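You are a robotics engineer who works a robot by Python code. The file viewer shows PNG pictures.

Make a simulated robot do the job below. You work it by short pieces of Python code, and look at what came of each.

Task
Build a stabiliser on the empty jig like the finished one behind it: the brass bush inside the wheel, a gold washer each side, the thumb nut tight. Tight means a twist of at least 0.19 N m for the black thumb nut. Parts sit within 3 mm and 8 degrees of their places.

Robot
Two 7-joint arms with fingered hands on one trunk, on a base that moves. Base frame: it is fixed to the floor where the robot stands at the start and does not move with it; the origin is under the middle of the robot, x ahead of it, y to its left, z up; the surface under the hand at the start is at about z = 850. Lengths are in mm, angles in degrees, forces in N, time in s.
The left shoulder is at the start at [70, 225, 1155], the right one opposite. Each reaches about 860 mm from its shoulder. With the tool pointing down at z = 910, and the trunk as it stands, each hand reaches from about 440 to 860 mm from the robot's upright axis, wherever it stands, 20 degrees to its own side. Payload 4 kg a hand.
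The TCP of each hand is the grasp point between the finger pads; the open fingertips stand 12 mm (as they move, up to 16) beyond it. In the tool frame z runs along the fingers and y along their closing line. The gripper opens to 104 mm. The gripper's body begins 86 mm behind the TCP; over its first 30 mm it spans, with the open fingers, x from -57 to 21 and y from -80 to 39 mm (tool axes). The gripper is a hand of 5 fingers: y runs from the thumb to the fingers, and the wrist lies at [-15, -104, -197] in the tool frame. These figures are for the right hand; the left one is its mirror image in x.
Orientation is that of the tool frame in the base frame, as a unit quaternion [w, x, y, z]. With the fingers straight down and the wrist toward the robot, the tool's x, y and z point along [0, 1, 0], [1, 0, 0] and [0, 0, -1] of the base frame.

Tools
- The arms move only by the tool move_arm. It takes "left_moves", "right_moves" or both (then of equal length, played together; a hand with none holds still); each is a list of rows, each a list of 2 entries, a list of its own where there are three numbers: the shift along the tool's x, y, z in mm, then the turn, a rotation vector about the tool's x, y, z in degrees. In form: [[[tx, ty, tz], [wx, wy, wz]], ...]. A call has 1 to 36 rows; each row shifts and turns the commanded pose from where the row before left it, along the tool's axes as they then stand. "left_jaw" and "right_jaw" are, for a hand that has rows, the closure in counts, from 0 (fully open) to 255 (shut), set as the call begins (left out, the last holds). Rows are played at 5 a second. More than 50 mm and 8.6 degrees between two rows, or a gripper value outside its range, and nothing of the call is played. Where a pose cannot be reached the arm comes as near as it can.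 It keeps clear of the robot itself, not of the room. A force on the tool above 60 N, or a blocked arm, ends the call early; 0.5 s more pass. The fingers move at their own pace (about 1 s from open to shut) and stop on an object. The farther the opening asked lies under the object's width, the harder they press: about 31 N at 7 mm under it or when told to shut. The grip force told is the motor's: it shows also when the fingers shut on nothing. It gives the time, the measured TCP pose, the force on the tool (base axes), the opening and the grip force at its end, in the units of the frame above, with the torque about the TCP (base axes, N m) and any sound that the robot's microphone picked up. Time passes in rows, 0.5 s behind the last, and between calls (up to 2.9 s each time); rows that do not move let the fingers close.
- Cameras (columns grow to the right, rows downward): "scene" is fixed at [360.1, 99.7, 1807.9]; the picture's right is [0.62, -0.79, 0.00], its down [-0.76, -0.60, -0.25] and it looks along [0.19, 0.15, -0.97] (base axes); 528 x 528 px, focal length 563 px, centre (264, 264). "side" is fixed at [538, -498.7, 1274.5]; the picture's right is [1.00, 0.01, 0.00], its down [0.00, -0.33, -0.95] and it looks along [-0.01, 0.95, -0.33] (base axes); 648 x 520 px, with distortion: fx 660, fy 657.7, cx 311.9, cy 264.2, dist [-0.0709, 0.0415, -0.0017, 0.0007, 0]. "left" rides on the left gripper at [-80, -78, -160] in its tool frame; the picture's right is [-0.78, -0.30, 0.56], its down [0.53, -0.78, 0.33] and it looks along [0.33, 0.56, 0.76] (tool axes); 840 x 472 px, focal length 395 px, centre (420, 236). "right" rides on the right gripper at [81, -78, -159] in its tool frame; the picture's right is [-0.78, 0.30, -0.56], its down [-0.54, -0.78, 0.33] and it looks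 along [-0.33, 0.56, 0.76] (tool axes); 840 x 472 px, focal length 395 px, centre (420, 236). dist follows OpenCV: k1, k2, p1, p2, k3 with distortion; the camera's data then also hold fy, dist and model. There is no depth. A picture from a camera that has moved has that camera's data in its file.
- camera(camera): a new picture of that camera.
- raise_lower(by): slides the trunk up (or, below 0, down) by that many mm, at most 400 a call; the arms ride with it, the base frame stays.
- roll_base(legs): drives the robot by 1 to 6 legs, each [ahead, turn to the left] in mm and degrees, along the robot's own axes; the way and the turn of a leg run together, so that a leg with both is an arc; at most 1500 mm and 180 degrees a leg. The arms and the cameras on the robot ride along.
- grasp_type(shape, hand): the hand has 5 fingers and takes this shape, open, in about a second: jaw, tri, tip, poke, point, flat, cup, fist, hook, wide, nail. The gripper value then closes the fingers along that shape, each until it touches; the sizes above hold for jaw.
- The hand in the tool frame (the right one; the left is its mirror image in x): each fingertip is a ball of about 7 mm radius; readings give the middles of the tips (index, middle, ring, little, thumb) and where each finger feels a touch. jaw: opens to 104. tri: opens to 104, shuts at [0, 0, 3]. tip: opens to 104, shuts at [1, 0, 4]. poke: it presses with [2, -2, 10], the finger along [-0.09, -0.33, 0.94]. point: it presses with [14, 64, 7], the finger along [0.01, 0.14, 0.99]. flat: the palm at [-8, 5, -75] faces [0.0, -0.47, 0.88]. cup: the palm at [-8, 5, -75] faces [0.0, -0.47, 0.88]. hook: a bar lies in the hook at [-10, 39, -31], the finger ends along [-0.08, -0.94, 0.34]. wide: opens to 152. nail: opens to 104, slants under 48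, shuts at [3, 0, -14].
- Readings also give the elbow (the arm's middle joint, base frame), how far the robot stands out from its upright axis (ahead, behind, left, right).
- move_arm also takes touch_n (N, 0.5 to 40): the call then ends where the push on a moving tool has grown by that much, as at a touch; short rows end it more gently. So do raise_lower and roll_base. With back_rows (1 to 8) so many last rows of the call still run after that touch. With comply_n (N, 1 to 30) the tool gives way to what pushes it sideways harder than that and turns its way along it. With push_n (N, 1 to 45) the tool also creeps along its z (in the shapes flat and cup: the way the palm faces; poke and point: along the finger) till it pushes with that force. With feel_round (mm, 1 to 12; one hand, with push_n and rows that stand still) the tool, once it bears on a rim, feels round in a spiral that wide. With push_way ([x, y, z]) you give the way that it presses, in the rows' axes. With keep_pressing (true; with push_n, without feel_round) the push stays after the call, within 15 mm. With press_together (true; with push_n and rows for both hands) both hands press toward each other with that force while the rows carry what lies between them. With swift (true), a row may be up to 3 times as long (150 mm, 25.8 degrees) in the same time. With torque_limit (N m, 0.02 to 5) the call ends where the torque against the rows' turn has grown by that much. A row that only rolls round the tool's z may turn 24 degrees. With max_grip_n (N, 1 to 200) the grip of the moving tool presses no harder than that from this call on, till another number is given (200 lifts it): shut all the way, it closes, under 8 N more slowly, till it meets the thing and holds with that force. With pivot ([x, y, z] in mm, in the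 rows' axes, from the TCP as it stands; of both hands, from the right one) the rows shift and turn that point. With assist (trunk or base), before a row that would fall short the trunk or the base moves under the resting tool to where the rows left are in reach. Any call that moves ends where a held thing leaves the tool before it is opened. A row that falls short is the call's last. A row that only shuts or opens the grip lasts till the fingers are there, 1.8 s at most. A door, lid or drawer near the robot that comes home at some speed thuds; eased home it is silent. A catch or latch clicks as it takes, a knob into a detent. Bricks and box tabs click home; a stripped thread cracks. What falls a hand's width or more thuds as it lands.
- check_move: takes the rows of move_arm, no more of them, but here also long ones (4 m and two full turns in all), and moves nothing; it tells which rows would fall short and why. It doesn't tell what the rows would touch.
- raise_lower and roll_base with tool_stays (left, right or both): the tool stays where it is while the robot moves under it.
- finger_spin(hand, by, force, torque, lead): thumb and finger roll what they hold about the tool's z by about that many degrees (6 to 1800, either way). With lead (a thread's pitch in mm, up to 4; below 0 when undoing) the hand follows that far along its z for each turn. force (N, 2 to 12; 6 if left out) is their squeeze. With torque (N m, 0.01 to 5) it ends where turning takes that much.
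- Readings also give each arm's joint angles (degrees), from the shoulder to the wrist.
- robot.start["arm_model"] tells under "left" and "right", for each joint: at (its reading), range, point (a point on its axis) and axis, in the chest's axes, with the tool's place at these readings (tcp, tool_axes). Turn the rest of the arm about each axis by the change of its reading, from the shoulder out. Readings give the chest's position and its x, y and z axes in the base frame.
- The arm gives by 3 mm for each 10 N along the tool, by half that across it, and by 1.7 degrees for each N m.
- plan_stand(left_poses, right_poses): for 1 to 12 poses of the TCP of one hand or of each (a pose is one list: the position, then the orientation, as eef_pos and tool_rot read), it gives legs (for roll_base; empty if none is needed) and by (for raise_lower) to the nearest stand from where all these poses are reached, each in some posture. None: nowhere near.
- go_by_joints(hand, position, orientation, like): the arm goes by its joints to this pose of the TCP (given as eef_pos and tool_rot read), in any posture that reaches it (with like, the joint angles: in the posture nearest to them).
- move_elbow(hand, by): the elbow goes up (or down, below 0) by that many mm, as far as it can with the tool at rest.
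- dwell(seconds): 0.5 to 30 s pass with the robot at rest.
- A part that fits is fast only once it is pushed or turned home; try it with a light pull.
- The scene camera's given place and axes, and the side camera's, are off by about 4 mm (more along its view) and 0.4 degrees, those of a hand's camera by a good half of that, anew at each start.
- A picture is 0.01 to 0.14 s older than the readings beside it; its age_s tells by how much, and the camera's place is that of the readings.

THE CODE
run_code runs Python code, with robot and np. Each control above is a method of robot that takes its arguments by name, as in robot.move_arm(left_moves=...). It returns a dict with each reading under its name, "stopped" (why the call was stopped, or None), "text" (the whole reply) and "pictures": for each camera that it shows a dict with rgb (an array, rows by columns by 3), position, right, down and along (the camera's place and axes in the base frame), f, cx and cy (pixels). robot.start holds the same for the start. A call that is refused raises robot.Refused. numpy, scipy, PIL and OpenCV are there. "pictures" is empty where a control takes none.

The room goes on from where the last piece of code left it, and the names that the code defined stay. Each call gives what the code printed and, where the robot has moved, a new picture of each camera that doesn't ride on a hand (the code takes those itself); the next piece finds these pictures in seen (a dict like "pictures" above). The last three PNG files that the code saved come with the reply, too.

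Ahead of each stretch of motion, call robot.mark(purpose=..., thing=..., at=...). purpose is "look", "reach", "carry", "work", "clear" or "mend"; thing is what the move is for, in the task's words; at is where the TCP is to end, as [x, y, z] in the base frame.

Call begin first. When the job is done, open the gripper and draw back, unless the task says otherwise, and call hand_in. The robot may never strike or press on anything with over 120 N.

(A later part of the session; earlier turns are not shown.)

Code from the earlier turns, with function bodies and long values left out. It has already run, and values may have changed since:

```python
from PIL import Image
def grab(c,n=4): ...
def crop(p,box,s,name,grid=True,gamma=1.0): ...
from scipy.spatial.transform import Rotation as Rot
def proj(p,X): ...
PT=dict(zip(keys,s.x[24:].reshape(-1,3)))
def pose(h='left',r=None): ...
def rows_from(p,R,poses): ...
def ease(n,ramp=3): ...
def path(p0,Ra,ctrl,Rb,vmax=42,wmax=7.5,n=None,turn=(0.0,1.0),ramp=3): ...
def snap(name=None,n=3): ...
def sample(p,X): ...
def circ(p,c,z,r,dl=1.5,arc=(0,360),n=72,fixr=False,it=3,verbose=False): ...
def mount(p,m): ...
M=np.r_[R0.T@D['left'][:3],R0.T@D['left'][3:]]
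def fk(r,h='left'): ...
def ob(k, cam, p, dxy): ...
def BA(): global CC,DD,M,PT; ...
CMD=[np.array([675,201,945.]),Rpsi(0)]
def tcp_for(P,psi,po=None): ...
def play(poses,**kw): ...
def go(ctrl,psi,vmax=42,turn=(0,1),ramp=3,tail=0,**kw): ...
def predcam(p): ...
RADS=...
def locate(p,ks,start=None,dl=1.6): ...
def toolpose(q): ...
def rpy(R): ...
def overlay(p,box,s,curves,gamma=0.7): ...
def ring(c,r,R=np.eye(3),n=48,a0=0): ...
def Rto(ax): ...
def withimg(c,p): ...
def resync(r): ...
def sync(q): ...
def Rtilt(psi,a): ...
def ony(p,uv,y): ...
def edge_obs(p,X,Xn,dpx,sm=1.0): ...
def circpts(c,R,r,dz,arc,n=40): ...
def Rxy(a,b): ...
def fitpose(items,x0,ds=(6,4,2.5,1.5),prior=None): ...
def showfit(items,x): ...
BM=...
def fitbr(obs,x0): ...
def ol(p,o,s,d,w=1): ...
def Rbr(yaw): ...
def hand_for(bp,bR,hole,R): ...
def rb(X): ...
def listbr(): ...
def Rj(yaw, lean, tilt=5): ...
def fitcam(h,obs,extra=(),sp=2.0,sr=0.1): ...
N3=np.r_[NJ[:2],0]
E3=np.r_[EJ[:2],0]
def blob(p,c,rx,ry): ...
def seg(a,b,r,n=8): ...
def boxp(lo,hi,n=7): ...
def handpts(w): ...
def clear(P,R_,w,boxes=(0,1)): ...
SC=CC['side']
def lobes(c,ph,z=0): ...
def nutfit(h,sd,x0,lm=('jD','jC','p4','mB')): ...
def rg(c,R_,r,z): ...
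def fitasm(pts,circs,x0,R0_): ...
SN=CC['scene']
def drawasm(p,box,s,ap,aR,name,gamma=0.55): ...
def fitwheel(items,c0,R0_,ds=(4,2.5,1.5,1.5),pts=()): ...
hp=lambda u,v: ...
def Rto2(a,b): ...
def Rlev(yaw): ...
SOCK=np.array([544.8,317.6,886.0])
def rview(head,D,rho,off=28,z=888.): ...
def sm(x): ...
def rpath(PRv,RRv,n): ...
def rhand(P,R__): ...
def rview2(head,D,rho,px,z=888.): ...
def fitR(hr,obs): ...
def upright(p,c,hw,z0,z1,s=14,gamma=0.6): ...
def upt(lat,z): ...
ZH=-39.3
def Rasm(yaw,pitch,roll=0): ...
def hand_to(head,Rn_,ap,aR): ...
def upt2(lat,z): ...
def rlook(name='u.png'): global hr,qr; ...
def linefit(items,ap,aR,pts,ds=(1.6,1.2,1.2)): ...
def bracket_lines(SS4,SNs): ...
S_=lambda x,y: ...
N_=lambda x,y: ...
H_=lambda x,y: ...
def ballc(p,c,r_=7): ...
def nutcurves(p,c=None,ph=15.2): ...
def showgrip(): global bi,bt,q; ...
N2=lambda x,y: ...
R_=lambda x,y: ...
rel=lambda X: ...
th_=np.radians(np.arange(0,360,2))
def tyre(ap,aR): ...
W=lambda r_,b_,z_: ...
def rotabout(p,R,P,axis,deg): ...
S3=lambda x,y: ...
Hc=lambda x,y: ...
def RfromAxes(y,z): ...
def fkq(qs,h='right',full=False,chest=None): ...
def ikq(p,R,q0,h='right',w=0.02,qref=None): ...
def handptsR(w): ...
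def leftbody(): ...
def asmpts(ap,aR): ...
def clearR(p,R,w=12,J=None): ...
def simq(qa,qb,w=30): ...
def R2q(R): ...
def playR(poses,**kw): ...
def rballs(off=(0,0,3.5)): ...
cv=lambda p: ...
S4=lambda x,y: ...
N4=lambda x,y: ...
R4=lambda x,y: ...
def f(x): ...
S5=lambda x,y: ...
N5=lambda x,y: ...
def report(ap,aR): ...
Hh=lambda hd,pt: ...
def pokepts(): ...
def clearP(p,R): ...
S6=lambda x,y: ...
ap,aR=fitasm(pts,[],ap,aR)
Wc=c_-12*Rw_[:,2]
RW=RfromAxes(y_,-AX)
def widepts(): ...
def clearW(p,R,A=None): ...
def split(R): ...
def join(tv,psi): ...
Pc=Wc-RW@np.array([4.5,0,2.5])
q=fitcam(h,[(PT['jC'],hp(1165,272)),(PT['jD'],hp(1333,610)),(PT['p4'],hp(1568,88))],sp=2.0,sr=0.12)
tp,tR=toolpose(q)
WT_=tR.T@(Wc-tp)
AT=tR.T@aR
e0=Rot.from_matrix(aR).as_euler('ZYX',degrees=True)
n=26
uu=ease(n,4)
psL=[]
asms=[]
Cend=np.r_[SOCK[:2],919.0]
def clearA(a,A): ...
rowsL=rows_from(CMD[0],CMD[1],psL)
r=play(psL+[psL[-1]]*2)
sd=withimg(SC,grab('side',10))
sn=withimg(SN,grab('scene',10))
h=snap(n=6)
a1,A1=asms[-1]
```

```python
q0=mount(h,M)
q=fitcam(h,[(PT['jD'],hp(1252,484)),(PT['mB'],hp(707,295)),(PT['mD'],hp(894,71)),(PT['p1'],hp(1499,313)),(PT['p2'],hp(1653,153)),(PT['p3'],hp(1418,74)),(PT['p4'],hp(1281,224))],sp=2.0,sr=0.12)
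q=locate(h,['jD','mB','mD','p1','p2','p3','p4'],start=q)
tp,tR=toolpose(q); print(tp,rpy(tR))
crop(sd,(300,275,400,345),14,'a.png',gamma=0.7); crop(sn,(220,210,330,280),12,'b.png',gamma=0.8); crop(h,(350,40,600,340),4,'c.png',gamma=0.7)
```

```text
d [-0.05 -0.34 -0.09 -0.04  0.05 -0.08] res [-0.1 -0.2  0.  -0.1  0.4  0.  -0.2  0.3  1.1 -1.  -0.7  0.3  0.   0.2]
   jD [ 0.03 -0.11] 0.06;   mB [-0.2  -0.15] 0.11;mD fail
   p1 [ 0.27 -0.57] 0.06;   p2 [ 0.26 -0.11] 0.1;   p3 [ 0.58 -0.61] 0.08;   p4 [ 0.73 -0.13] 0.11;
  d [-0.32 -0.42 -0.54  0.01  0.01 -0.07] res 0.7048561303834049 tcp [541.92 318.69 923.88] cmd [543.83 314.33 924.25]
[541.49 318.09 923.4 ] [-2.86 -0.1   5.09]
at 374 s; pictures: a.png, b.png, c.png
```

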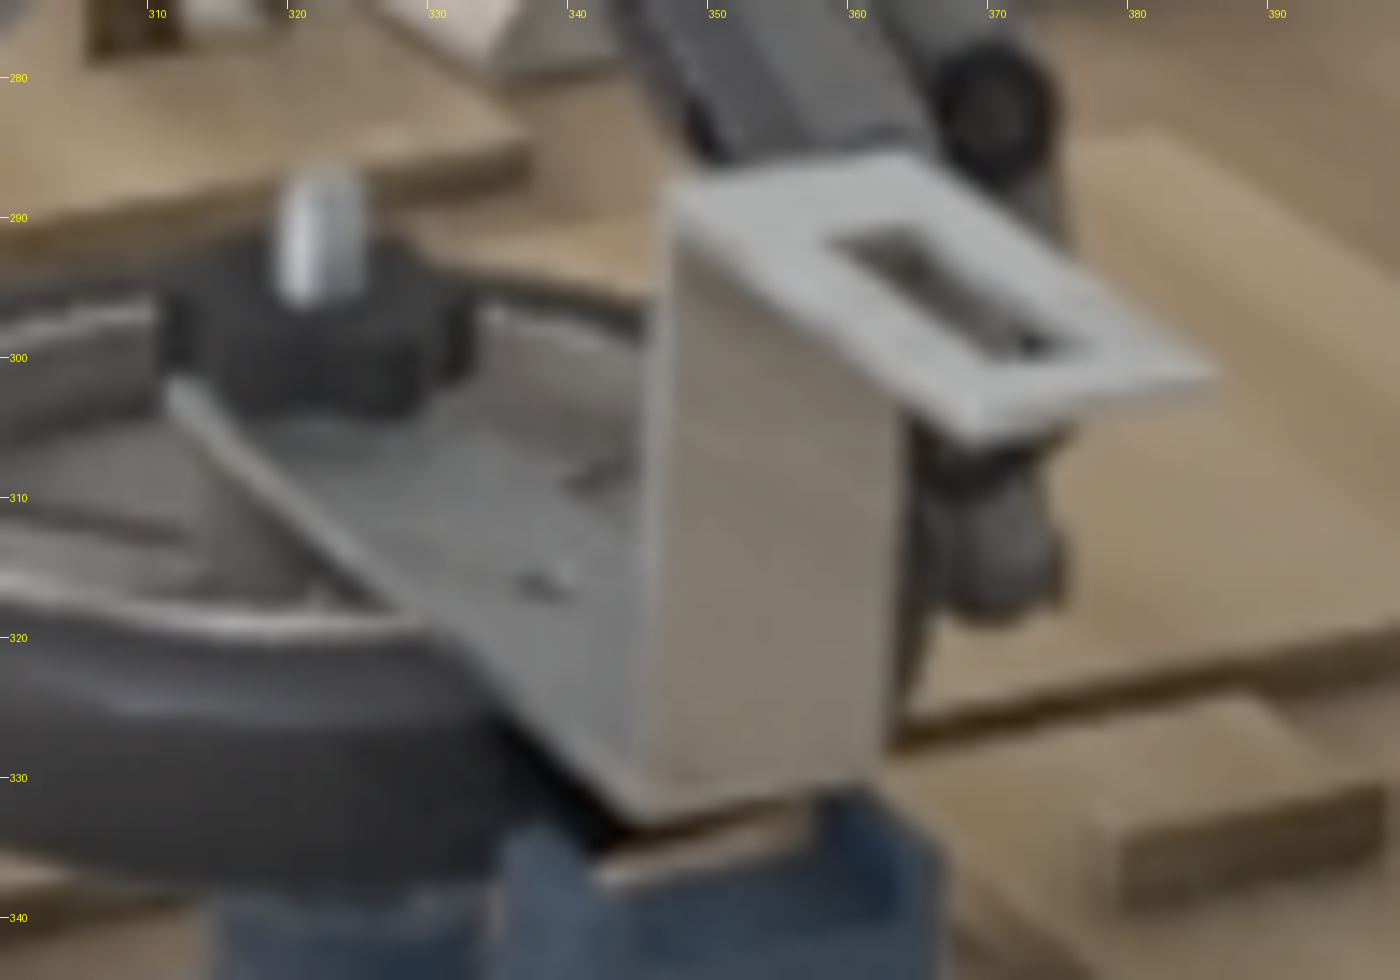

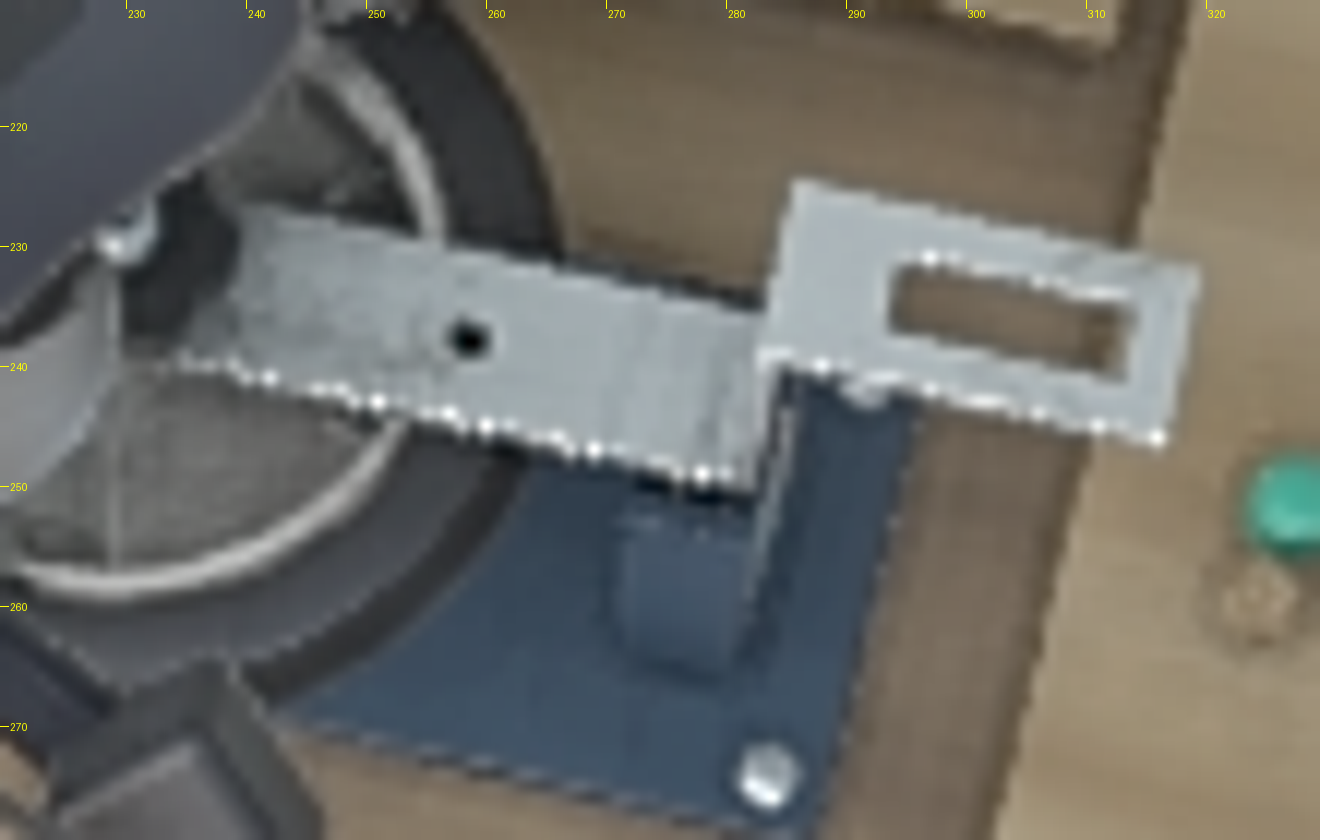

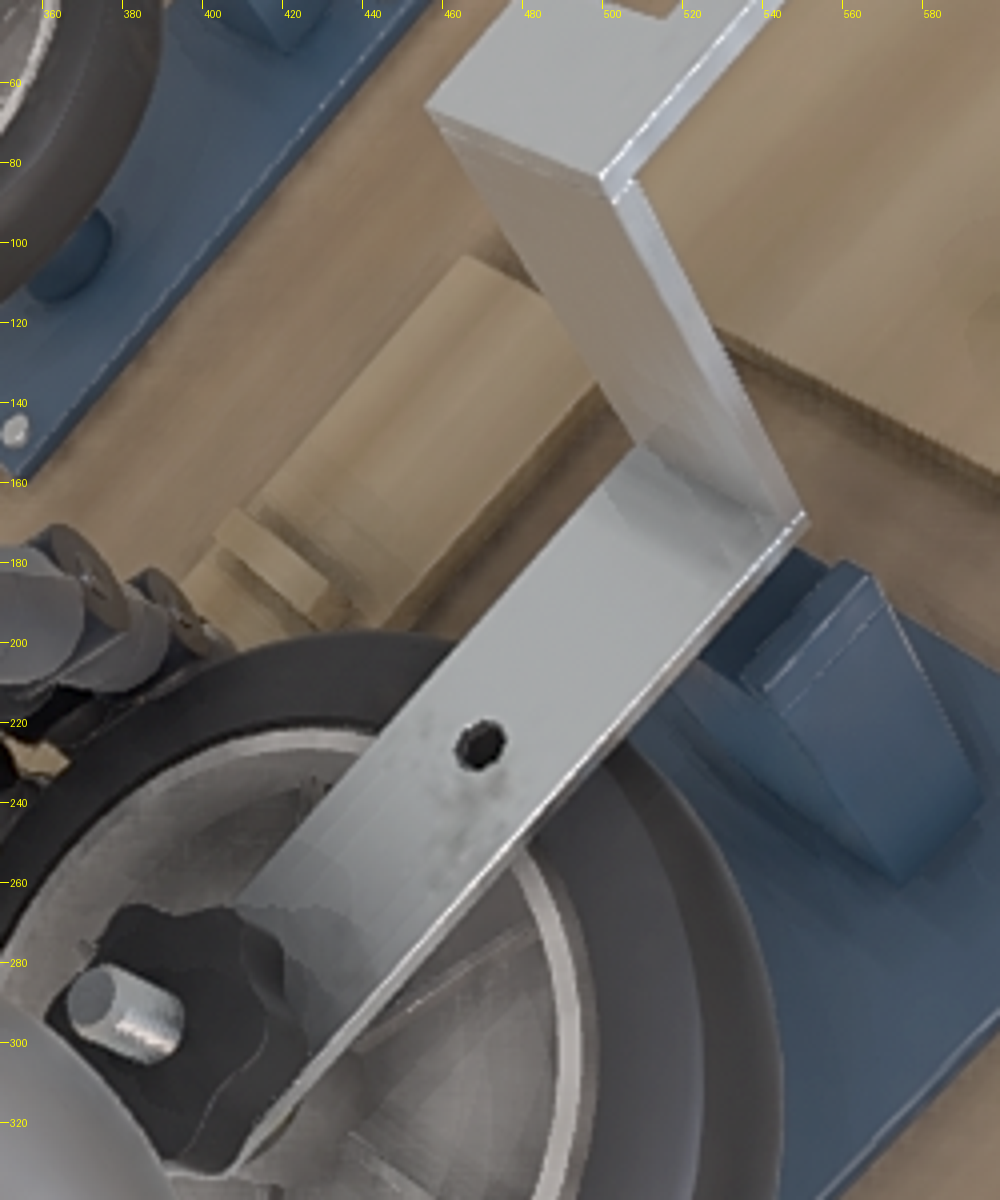

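```python
S7=lambda x,y: np.array([300+x/14-0.4,275+y/14]); N7=lambda x,y: np.array([220+x/12,210+y/12]); H7=lambda x,y: np.array([350+x/4,40+y/4])
pts=[(sd,'tFL',S7(662,185),1),(sd,'tBL',S7(905,148),1),(sd,'tFR',S7(968,418),1),(sd,'tBR',S7(1228,370),1),(sd,'lF',S7(650,825),1),(sd,'lB',S7(882,778),1),(sd,(0,0,22.1),S7(322,182),1),
(sn,'tBL',N7(795,178),1),(sn,'tBR',N7(1203,267),1),(sn,'tFR',N7(1168,445),1),(sn,'tFL',N7(760,355),1),(sn,'S',N7(468,339),1),
(q,'tBL',H7(424,106),.7),(q,'tFL',H7(600,178),.7),(q,'S',H7(481,745),.7),(q,(0,0,22.1),H7(91,993),.7),(q,'iB',H7(641,443),.5),(q,'lF',H7(810,522),.5)]
ap,aR=fitasm(pts,[],a1,Rasm(-64,2,0)); report(ap,aR)
it=[(q,44.65,0,(-170,-25),1),(q,41.9,0,(-170,-25),1),(q,44.65,0,(22,70),1),(q,41.9,0,(22,70),1),(sd,44.65,0,(150,320),0.7),(sn,44.65,0,(-120,-25),0.7),(sn,41.9,0,(-120,-25),0.7)]
c_,Rw_=fitwheel(it,ap+aR@[0,0,-7],aR); print(rel(c_),rb(Rw_[:,2]),'vs',rel(ap+aR@[0,0,-7]))
drawasm(sd,(260,260,420,400),8,ap,aR,'a.png'); drawasm(q,(330,40,660,440),3,ap,aR,'c.png',gamma=0.7)
crop(sd,(305,325,345,352),30,'b.png',gamma=0.5)
```

```text
hole [541.73 320.35 935.92] ZYX [-64.16   1.18  -1.29] axis [ 0.03 -0.01  1.  ] res [ 0.4  0.3 -0.1  0.4  0.4 -0.3 -0.5  0.3  0.   0.1  0.1  0.4  0.4  0.4 -0.4  0.4 -0.8  0.4 -0.8 -0.3 -0.7 -0.2 -0.2 -0.1  0.4 -0.6 -0.1 -0.5 -0.3
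 -0.3 -0.   0.9 -0.4  0.1  0.2 -0. ]
nut [541.9 320.3 943.2] [ -3.6  -1.5 943.2]
headbot [540.6 320.7 896.6] [ -4.6  -2.5 896.6]
washer [540.7 320.6 901.9] [ -4.5  -2.4 901.9]
wheelc [541.2 320.5 916.9] [ -4.2  -2.1 916.9]
bolttop [542.4 320.2 958. ] [ -3.3  -1.1 958. ]
footF [570.4 234.3 931.3] [ 86.4 -11.4 931.3]
footB [591.3 244.4 930.8] [ 85.9  11.8 930.8]
tabend [614.7 199.  985.8] [137.   14.2 985.8]
com [548.8 305.1 925.6] [ 13.   -1.5 925.6]
low [ 29.54  37.04 904.36] high [-37.86 -41.21 929.51] rmax [ 56.88  -2.82 918.73]
pillar gap 13.115847366569021 [ 56.88  -2.82 918.73]
axis rb [0.02 0.02 1.  ] tilt 1.7439847926737593 x [ 1.    0.02 -0.02]
centre [540.68 320.84 930.04] axis [0.01 0.02 1.  ] tilt 1.5370607887191705 med 0.09690733936207599
[ -4.66  -2.4  930.04] [-0.02  0.02  1.  ] vs [ -3.92  -1.81 928.93]
at 374 s; pictures: a.png, c.png, b.png
```

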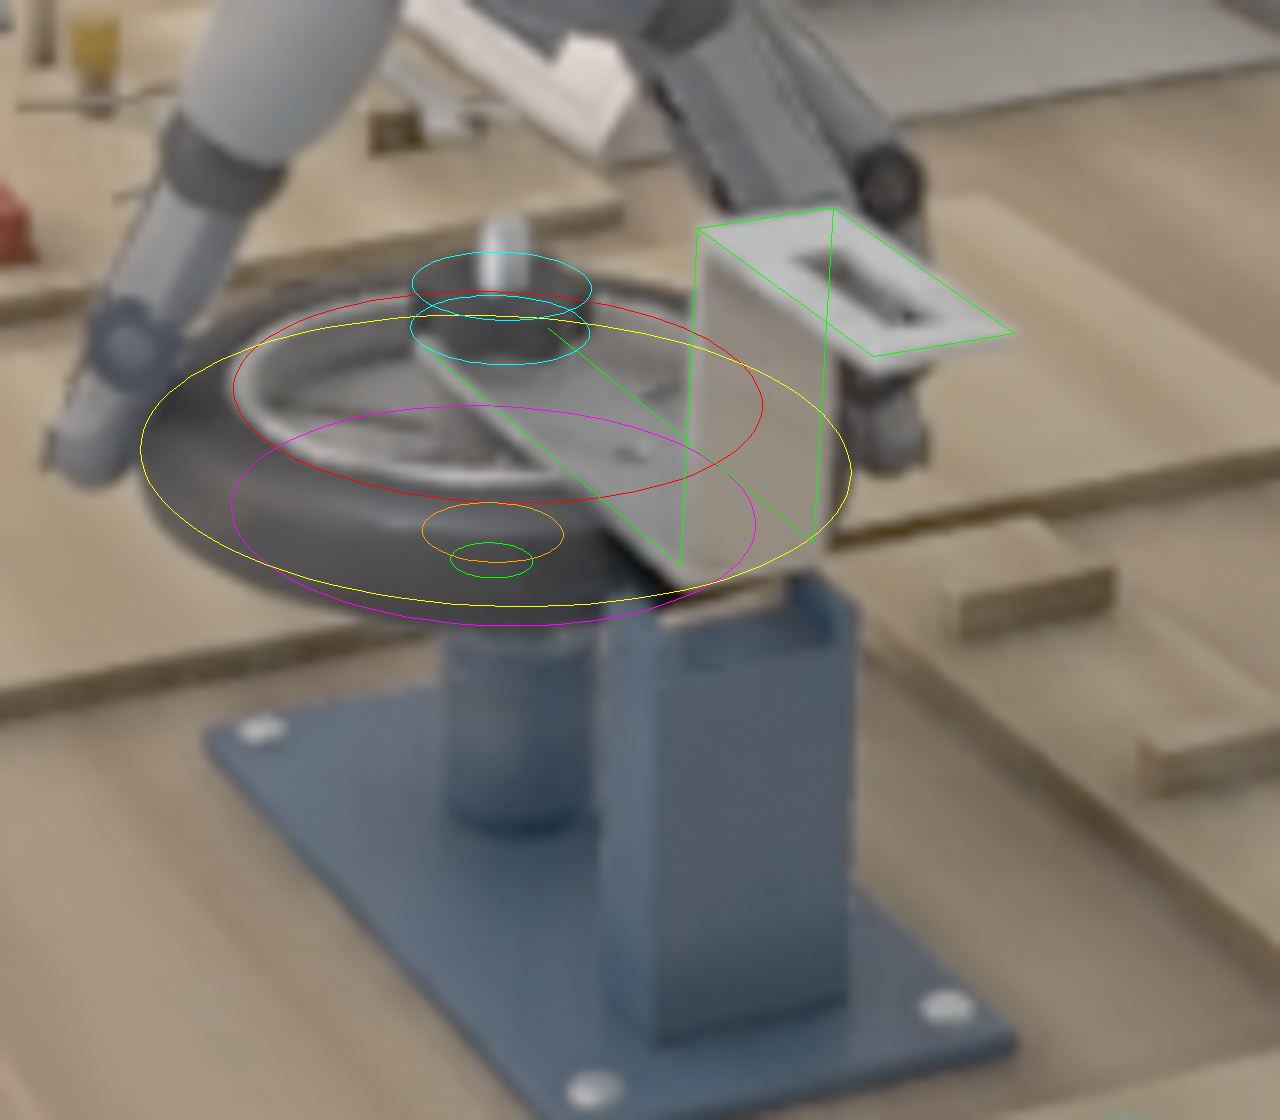

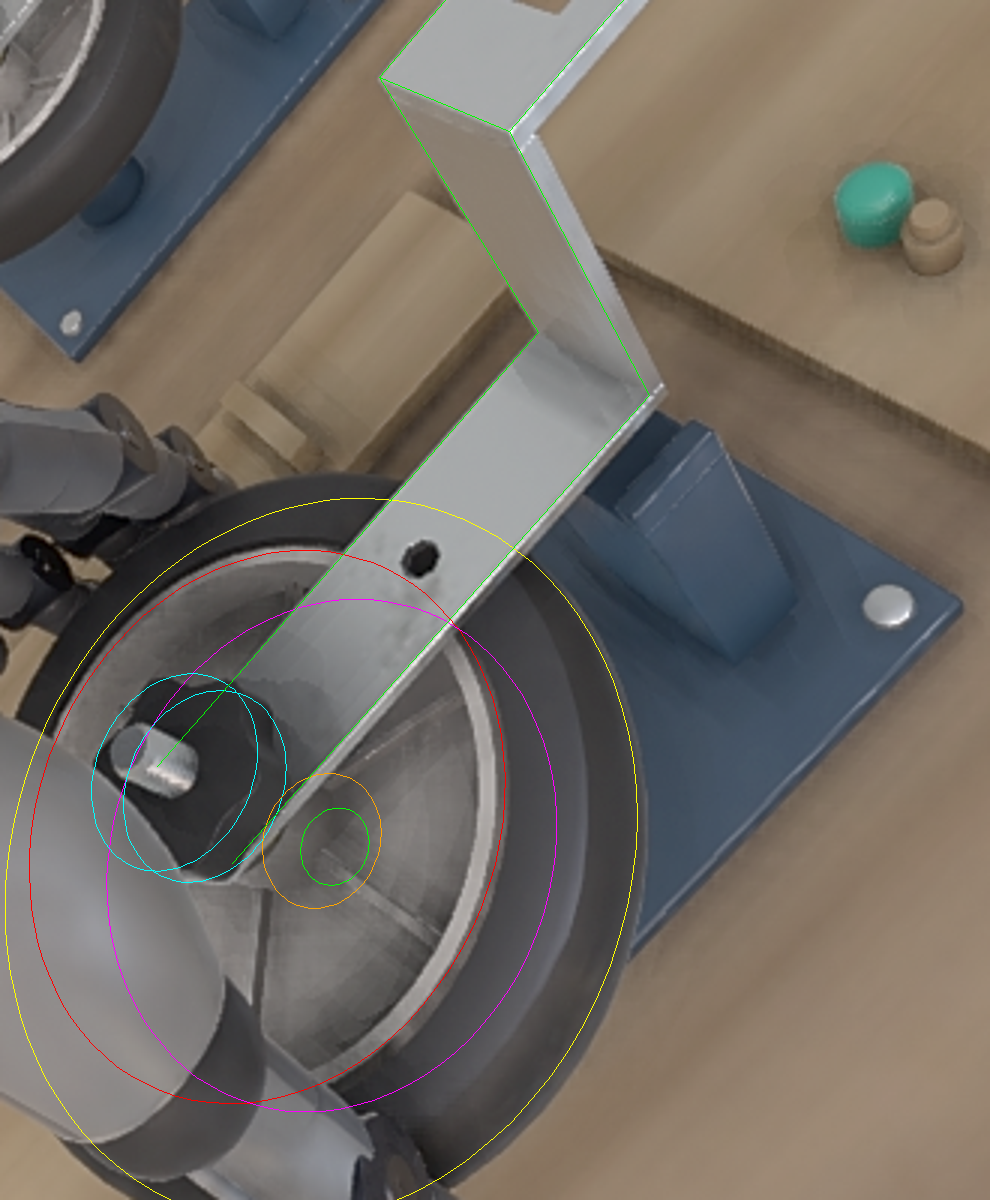

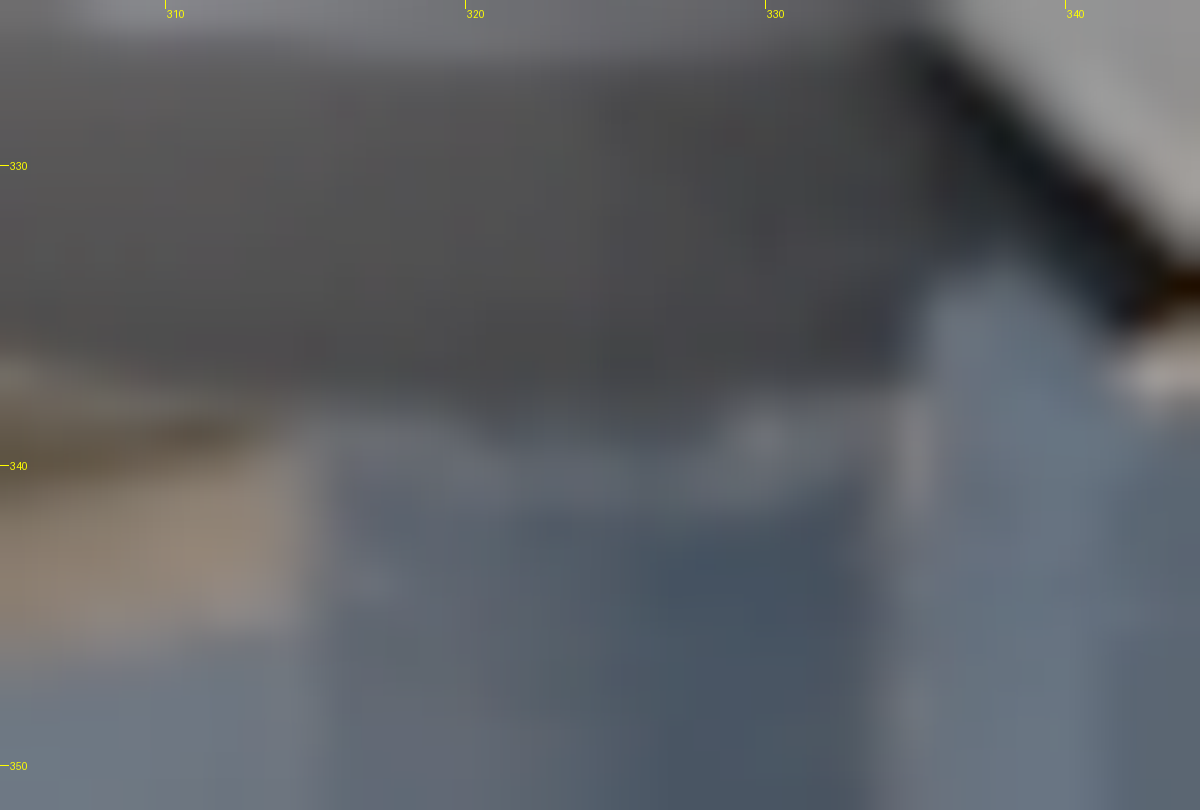

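```python
import inspect
sd=withimg(SC,grab('side',10)); sn=withimg(SN,grab('scene',6)); h=snap(n=4)
print(proj(sd,SOCK),proj(sn,SOCK))
drawasm(sd,(240,120,440,320),5,ap,aR,'a.png')
Image.fromarray(h['rgb']).resize((1260,708),Image.BICUBIC).save('b.png')
crop(sd,(180,60,520,380),3,'c.png',gamma=0.7)
report(ap,aR); print(tp,rpy(tR), pose('left')[0])
```

```text
[324.52 338.07] [234.24 240.27]
nut [541.9 320.3 943.2] [ -3.6  -1.5 943.2]
headbot [540.6 320.7 896.6] [ -4.6  -2.5 896.6]
washer [540.7 320.6 901.9] [ -4.5  -2.4 901.9]
wheelc [541.2 320.5 916.9] [ -4.2  -2.1 916.9]
bolttop [542.4 320.2 958. ] [ -3.3  -1.1 958. ]
footF [570.4 234.3 931.3] [ 86.4 -11.4 931.3]
footB [591.3 244.4 930.8] [ 85.9  11.8 930.8]
tabend [614.7 199.  985.8] [137.   14.2 985.8]
com [548.8 305.1 925.6] [ 13.   -1.5 925.6]
low [ 29.54  37.04 904.36] high [-37.86 -41.21 929.51] rmax [ 56.88  -2.82 918.73]
pillar gap 13.115847366569021 [ 56.88  -2.82 918.73]
axis rb [0.02 0.02 1.  ] tilt 1.7439847926737593 x [ 1.    0.02 -0.02]
[541.49 318.09 923.4 ] [-2.86 -0.1   5.09] [542.8 316.1 924.7]
at 374 s; pictures: a.png, b.png, c.png
```

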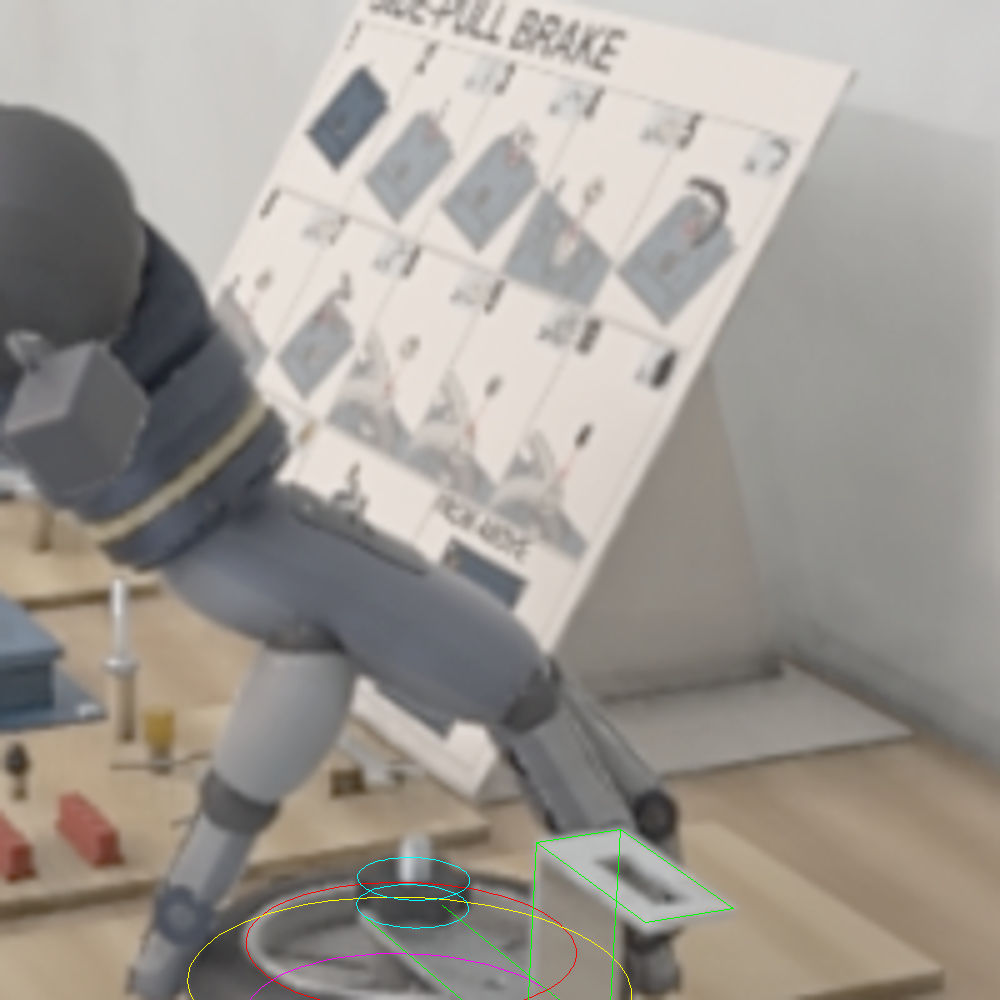

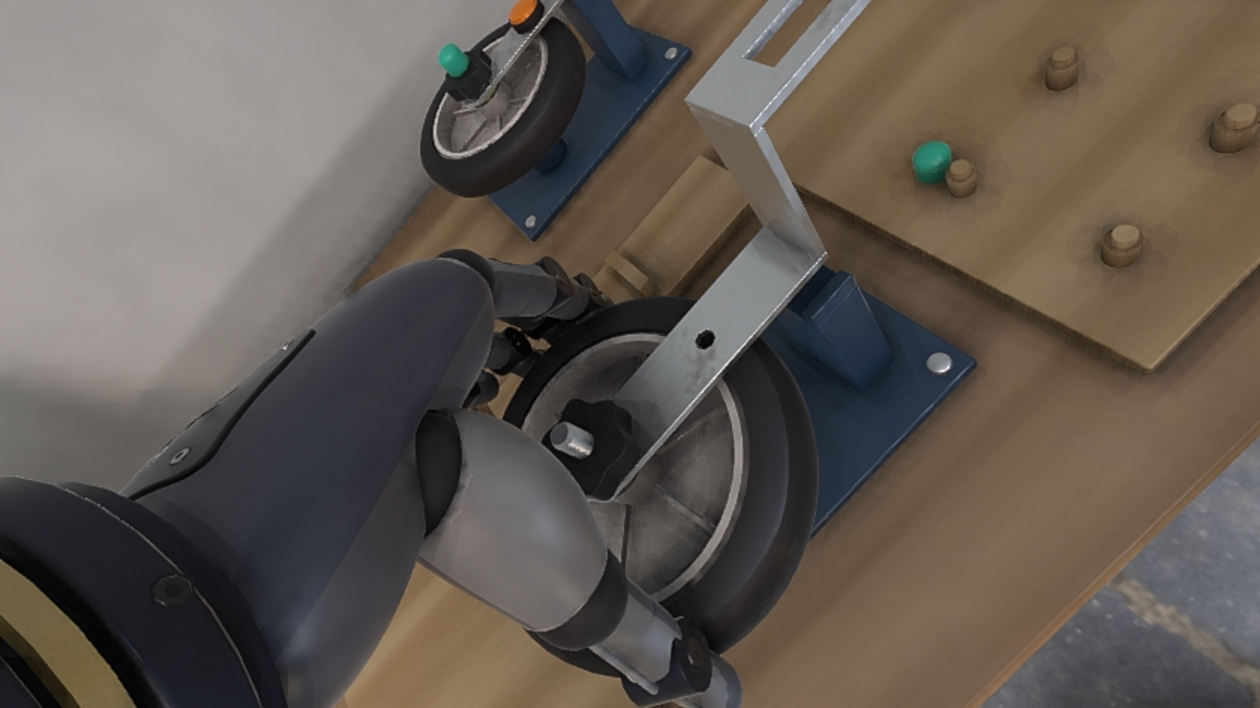

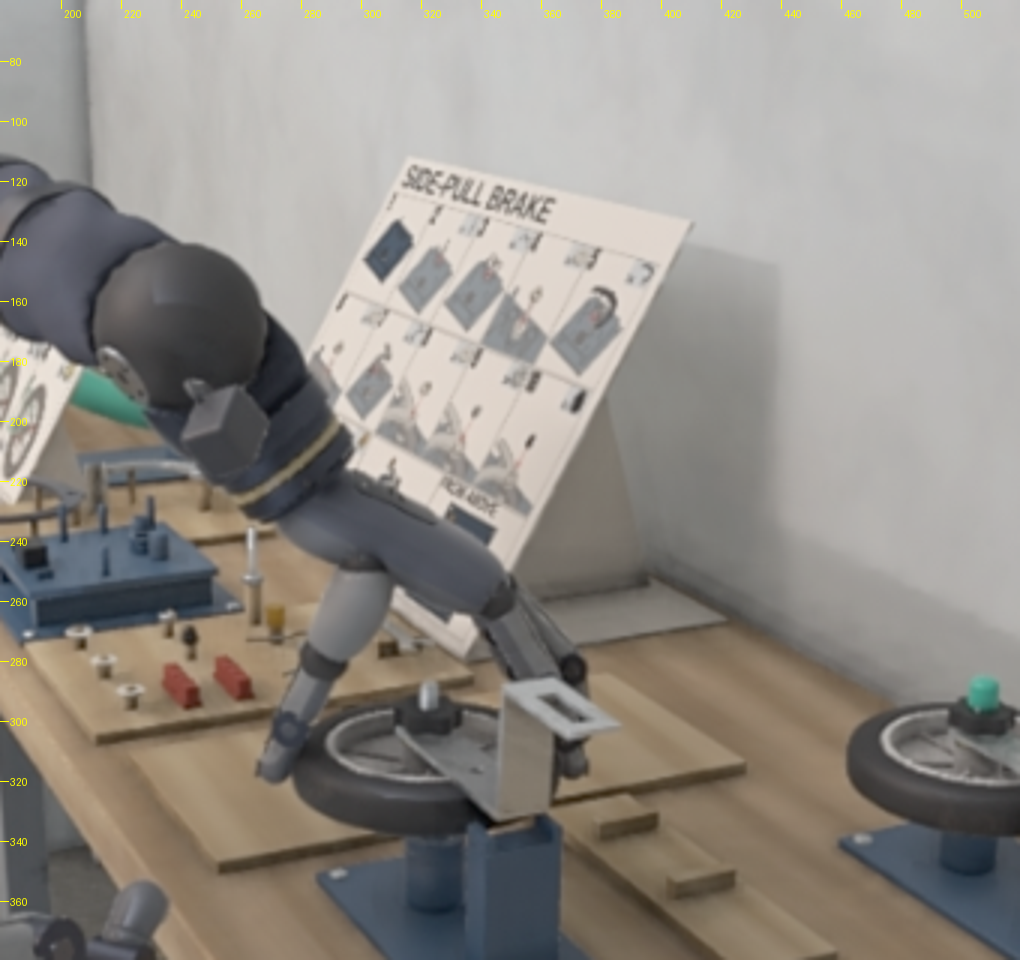

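```python
CMD[0],CMD[1]=tp.copy(),tR.copy()
Rn=Rasm(-58.5,-3.5,0)
P1,R1=hand_to(W(0,0,889),Rn,ap,aR); print(P1,rpy(R1))
robot.mark(purpose='mend',thing='bolt head back into the jig socket',at=[float(v) for v in P1])
ps=path(CMD[0],CMD[1],[P1],R1,vmax=3,wmax=2.0)
print(len(ps))
r=play(ps+[ps[-1]]*2,touch_n=4)
ap0,aR0=ap.copy(),aR.copy()
ap,aR=W(0,0,889)-Rn@np.array([0,0,ZH]),Rn
sd=withimg(SC,grab('side',10)); sn=withimg(SN,grab('scene',6)); h=snap(n=4)
drawasm(sd,(265,270,405,370),8,ap,aR,'a.png')
q=mount(h,M)
drawasm(q,(300,0,660,440),3,ap,aR,'b.png')
```

```text
[544.31 316.66 915.88] [-6.79 -2.95 10.88]
7
t 376.6 stop None | pos [545.4 316.6 916.4] rpy [-6.57 -3.04 10.99] F [-0.5, 0.7, -3.0] T [0.05, 0.01, 0.01] w 107.5 gf 29.8
    left_mean force: [-0.14, 0.28, -3.33]
    left_fingertips: [[-6.9, 64.0, -0.6], [11.0, 63.2, 2.9], [26.3, 58.7, 0.1], [42.8, 53.0, -16.8], [-1.0, -69.4, -1.8]]
    left_touch: [[-6.8, 57.4, -10.9], [9.7, 58.5, 3.7], [25.8, 53.9, -0.1], -, [-1.9, -61.1, -10.7]]
    left joints allow a turn about the tool's z of: [30.0, -120.0]
   cmd [544.31 316.66 915.88] fk [545.33 315.94 916.06]
at 377 s; pictures: scene, side, a.png, b.png
```

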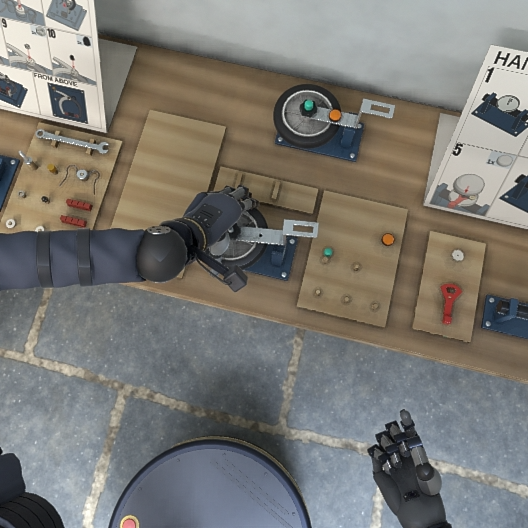

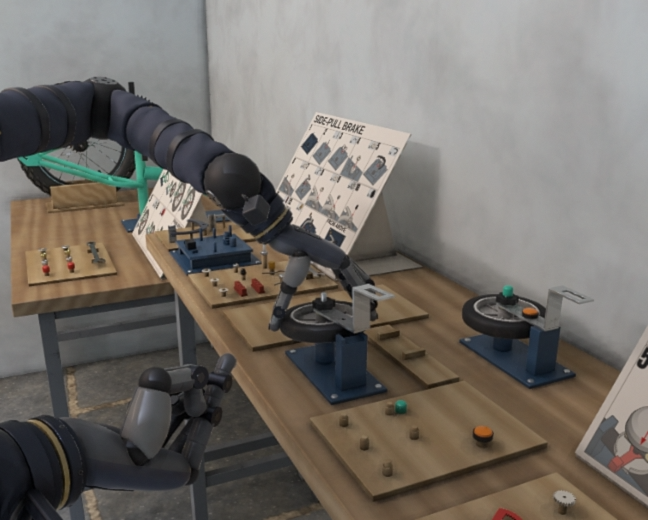

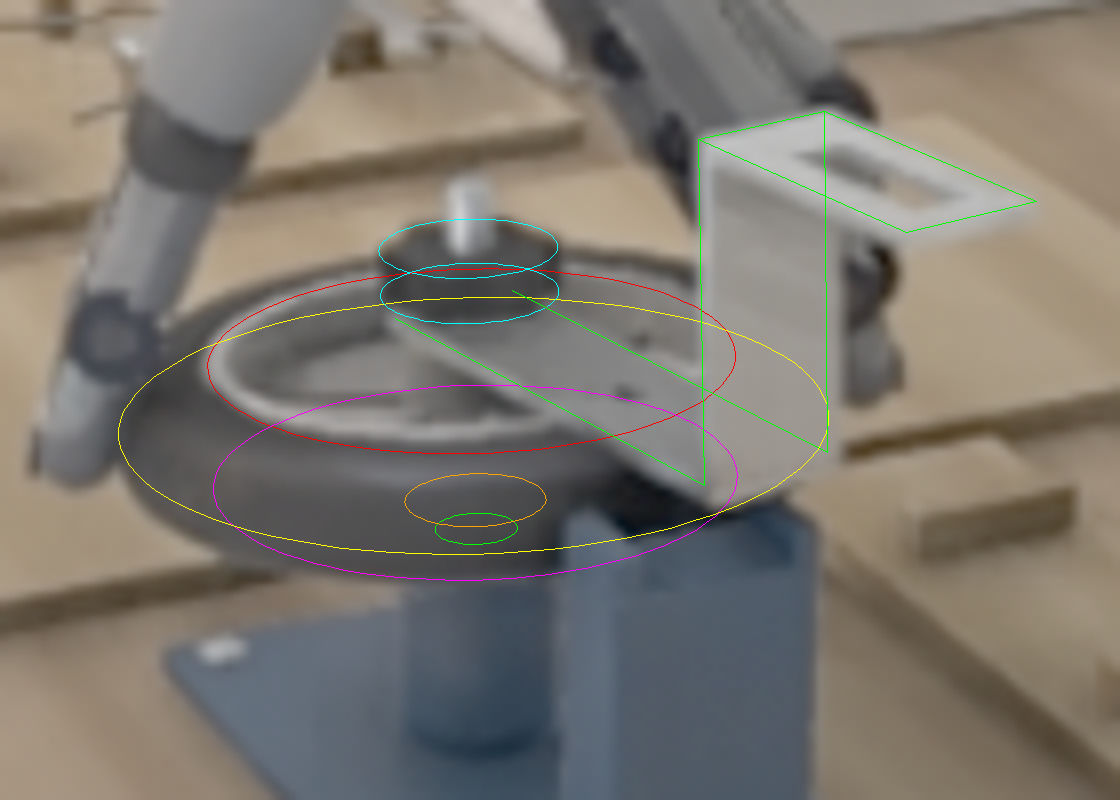

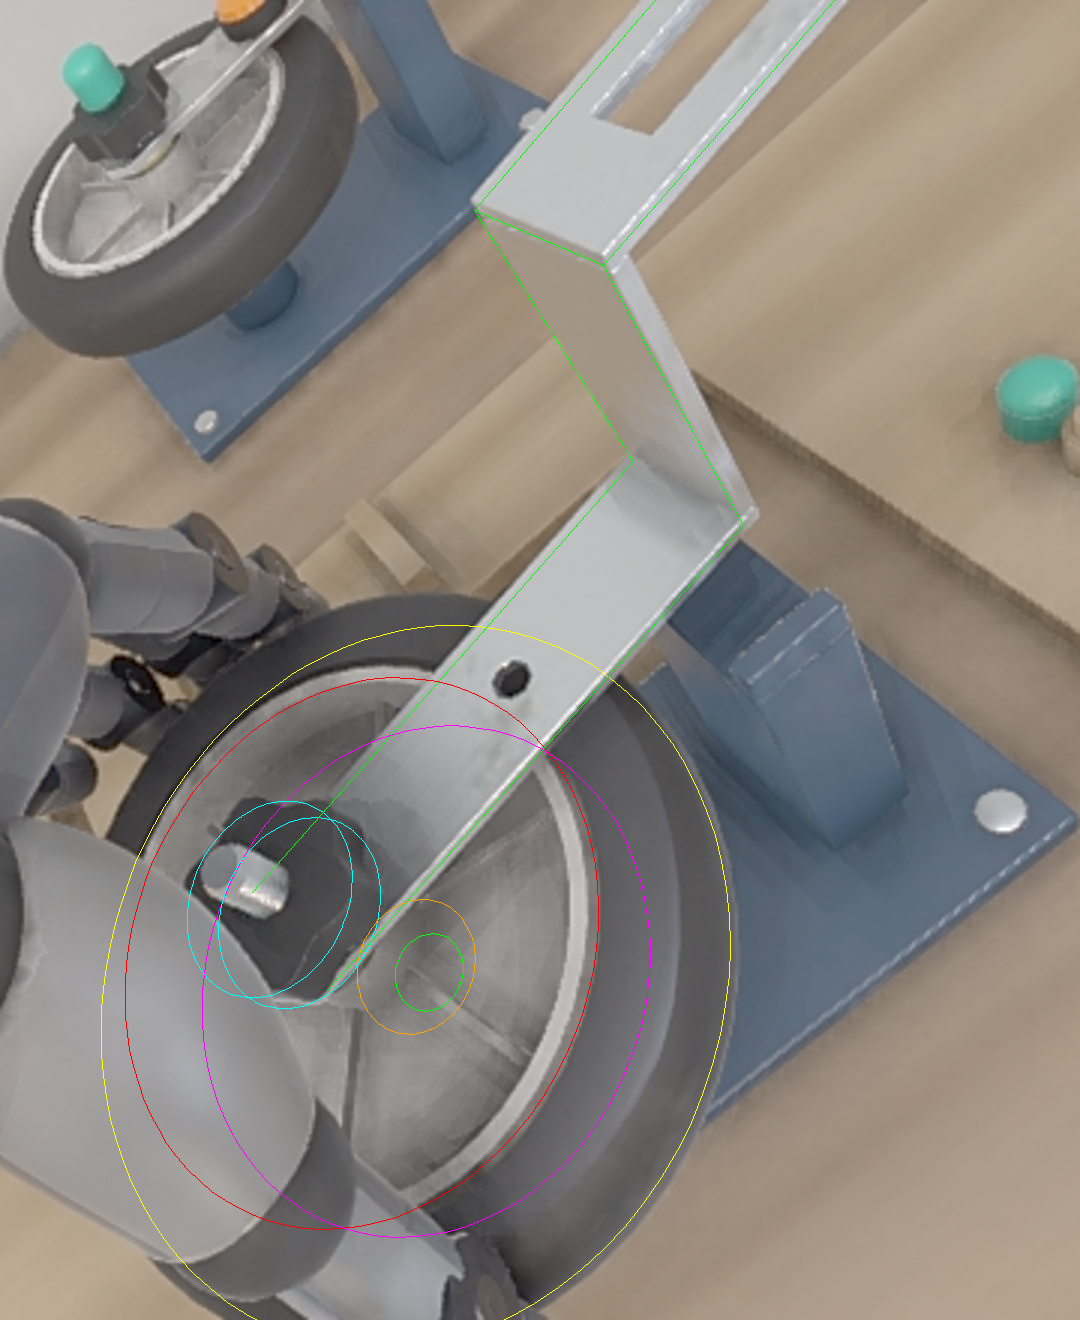

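```python
q0=mount(h,M)
for k in ['jA','jB','jC','jD','p1','p2','p3','p4','refl','cap','mB','mC','mD','mcap','mrefl']:
    print(k,np.round(PT[k],1),np.round(proj(q0,PT[k]),1),RADS.get(k))
print(BM)
Image.fromarray(h['rgb']).resize((1680,944),Image.BICUBIC).save('a.png')
```

```text
jA [555.9 368.1 854.3] [396.1 341.5] 4.03
jB [500.  342.5 853.5] [441.6 426.2] 4.03
jC [613.1 243.4 854.4] [555.7 206.3] 4.03
jD [556.9 217.8 853.9] [633.1 272. ] 4.03
p1 [566.1 151.8 867.4] [773.6 200.6] 3.4
p2 [586.6 106.3 868.6] [867.  126.5] 3.4
p3 [643.3 126.8 867.9] [745.3  73.1] 3.3
p4 [620.1 176.5 868. ] [665.1 141.1] 3.5
refl [715.4 112.6 872. ] [709.4 -12.7] 9.9
cap [634.  180.8 867.4] [646.6 128.1] None
mB [756.3 382.5 853.1] [369.4 141.7] 4.03
mC [869.5 283.  854.1] [445.2  22.6] None
mD [812.7 257.7 853.7] [478.2  41.6] None
mcap [800.5 357.7 945.5] [327.8  21.9] None
mrefl [820.5 314.2 928.6] [382.2  -1.3] None
{'B': (0, 0, 0), 'S': (48, 0, 0), 'tBL': (87.1, 11.6, 56), 'tFL': (87.1, -11.6, 56), 'tBR': (139.7, 11.6, 56), 'tFR': (139.7, -11.6, 56), 'lF': (90, -11.6, -3), 'lB': (90, 11.6, -3), 'sBL': (np.float64(101.39028402222466), np.float64(4.7535948664395), np.float64(55.855043860536625)), 'sBR': (np.float64(132.8266277765788), np.float64(5.051772064109234), np.float64(55.855043860536625)), 'sFR': (np.float64(132.50591011838952), np.float64(-5.940979189632438), np.float64(55.855043860536625)), 'sFL': (np.float64(101.4416092361868), np.float64(-5.701248090967775), np.float64(55.855043860536625)), 'iF': (87.1, -11.6, 0), 'iB': (87.1, 11.6, 0), 'uF': (139.7, -11.6, 53)}
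at 377 s; pictures: a.png
```

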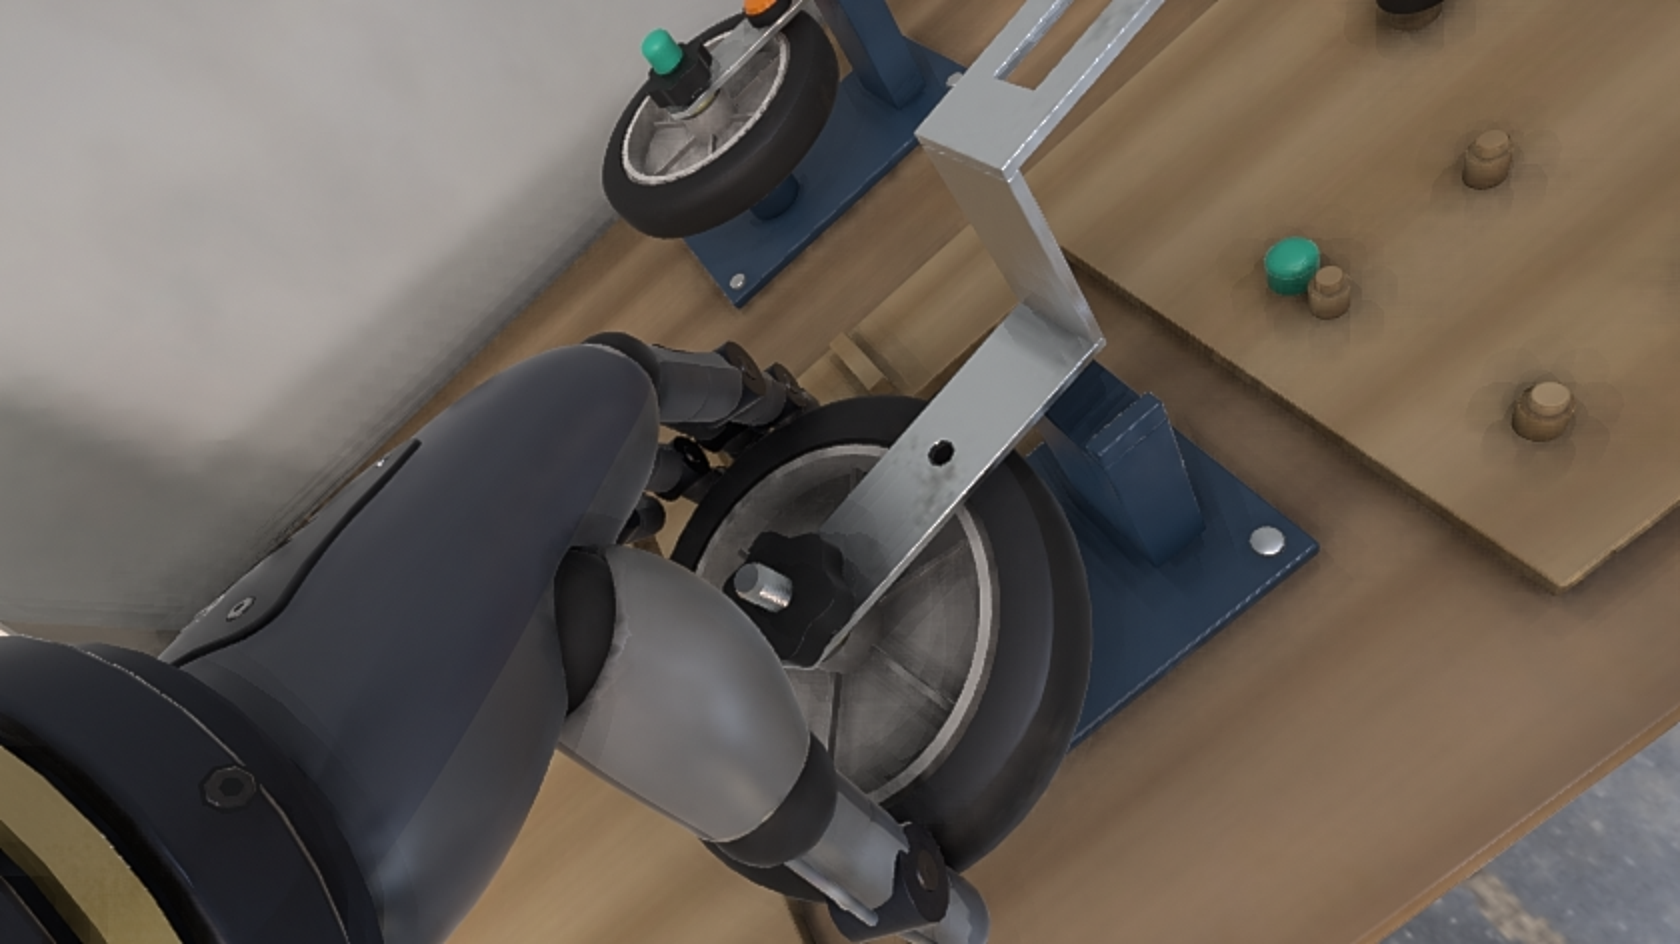

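```python
q=locate(h,['jD','p1','p3','p4','mB'])
tp,tR=toolpose(q); print(tp,rpy(tR),CMD[0],rpy(CMD[1]))
# carry the previous in-hand pose along with the measured tool pose
dR=tR@CMD[1].T
ap1=tp+dR@(ap-CMD[0]); aR1=dR@aR
report(ap1,aR1)
drawasm(q,(340,190,580,430),5,ap1,aR1,'a.png')
drawasm(q,(440,0,600,200),6,ap1,aR1,'b.png')
drawasm(sd,(300,275,405,350),12,ap1,aR1,'c.png')
```

```text
jD [ 0.91 -0.53] 0.05;   p1 [-0.38  0.09] 0.04;   p3 [-0.74  0.41] 0.02;   p4 [0.01 0.01] 0.09;   mB [2.38 0.85] 0.16;
  d [ 0.1   1.14 -0.01 -0.29  0.04  0.01] res 1.727924298883977 tcp [545.   316.93 917.01] cmd [544.31 316.66 915.88]
[544.91 316.89 916.93] [-6.91 -3.01 11.1 ] [544.31 316.66 915.88] [-6.79 -2.95 10.88]
nut [543.9 320.3 936.6] [ -2.8   0.3 936.6]
headbot [545.4 317.8 890. ] [  0.1   0.7 890. ]
washer [545.3 318.1 895.3] [ -0.2   0.6 895.3]
wheelc [544.8 318.9 910.3] [ -1.2   0.5 910.3]
bolttop [543.4 321.1 951.3] [ -3.8   0.2 951.3]
footF [581.6 237.2 932. ] [ 88.4  -0.  932. ]
footB [601.3 249.4 932. ] [ 85.5  23.  932. ]
tabend [625.7 210.  991.1] [131.5  28.8 991.1]
com [553.4 304.9 920.4] [ 15.1   2.5 920.4]
low [-51.98  -5.85 896.03] high [ 49.63   6.84 924.59] rmax [ 59.88  -0.43 911.15]
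pillar gap 10.115553821590375 [ 59.88  -0.43 911.15]
axis rb [-0.06 -0.01  1.  ] tilt 3.4918419095661775 x [0.99 0.12 0.06]
at 377 s; pictures: a.png, b.png, c.png
```

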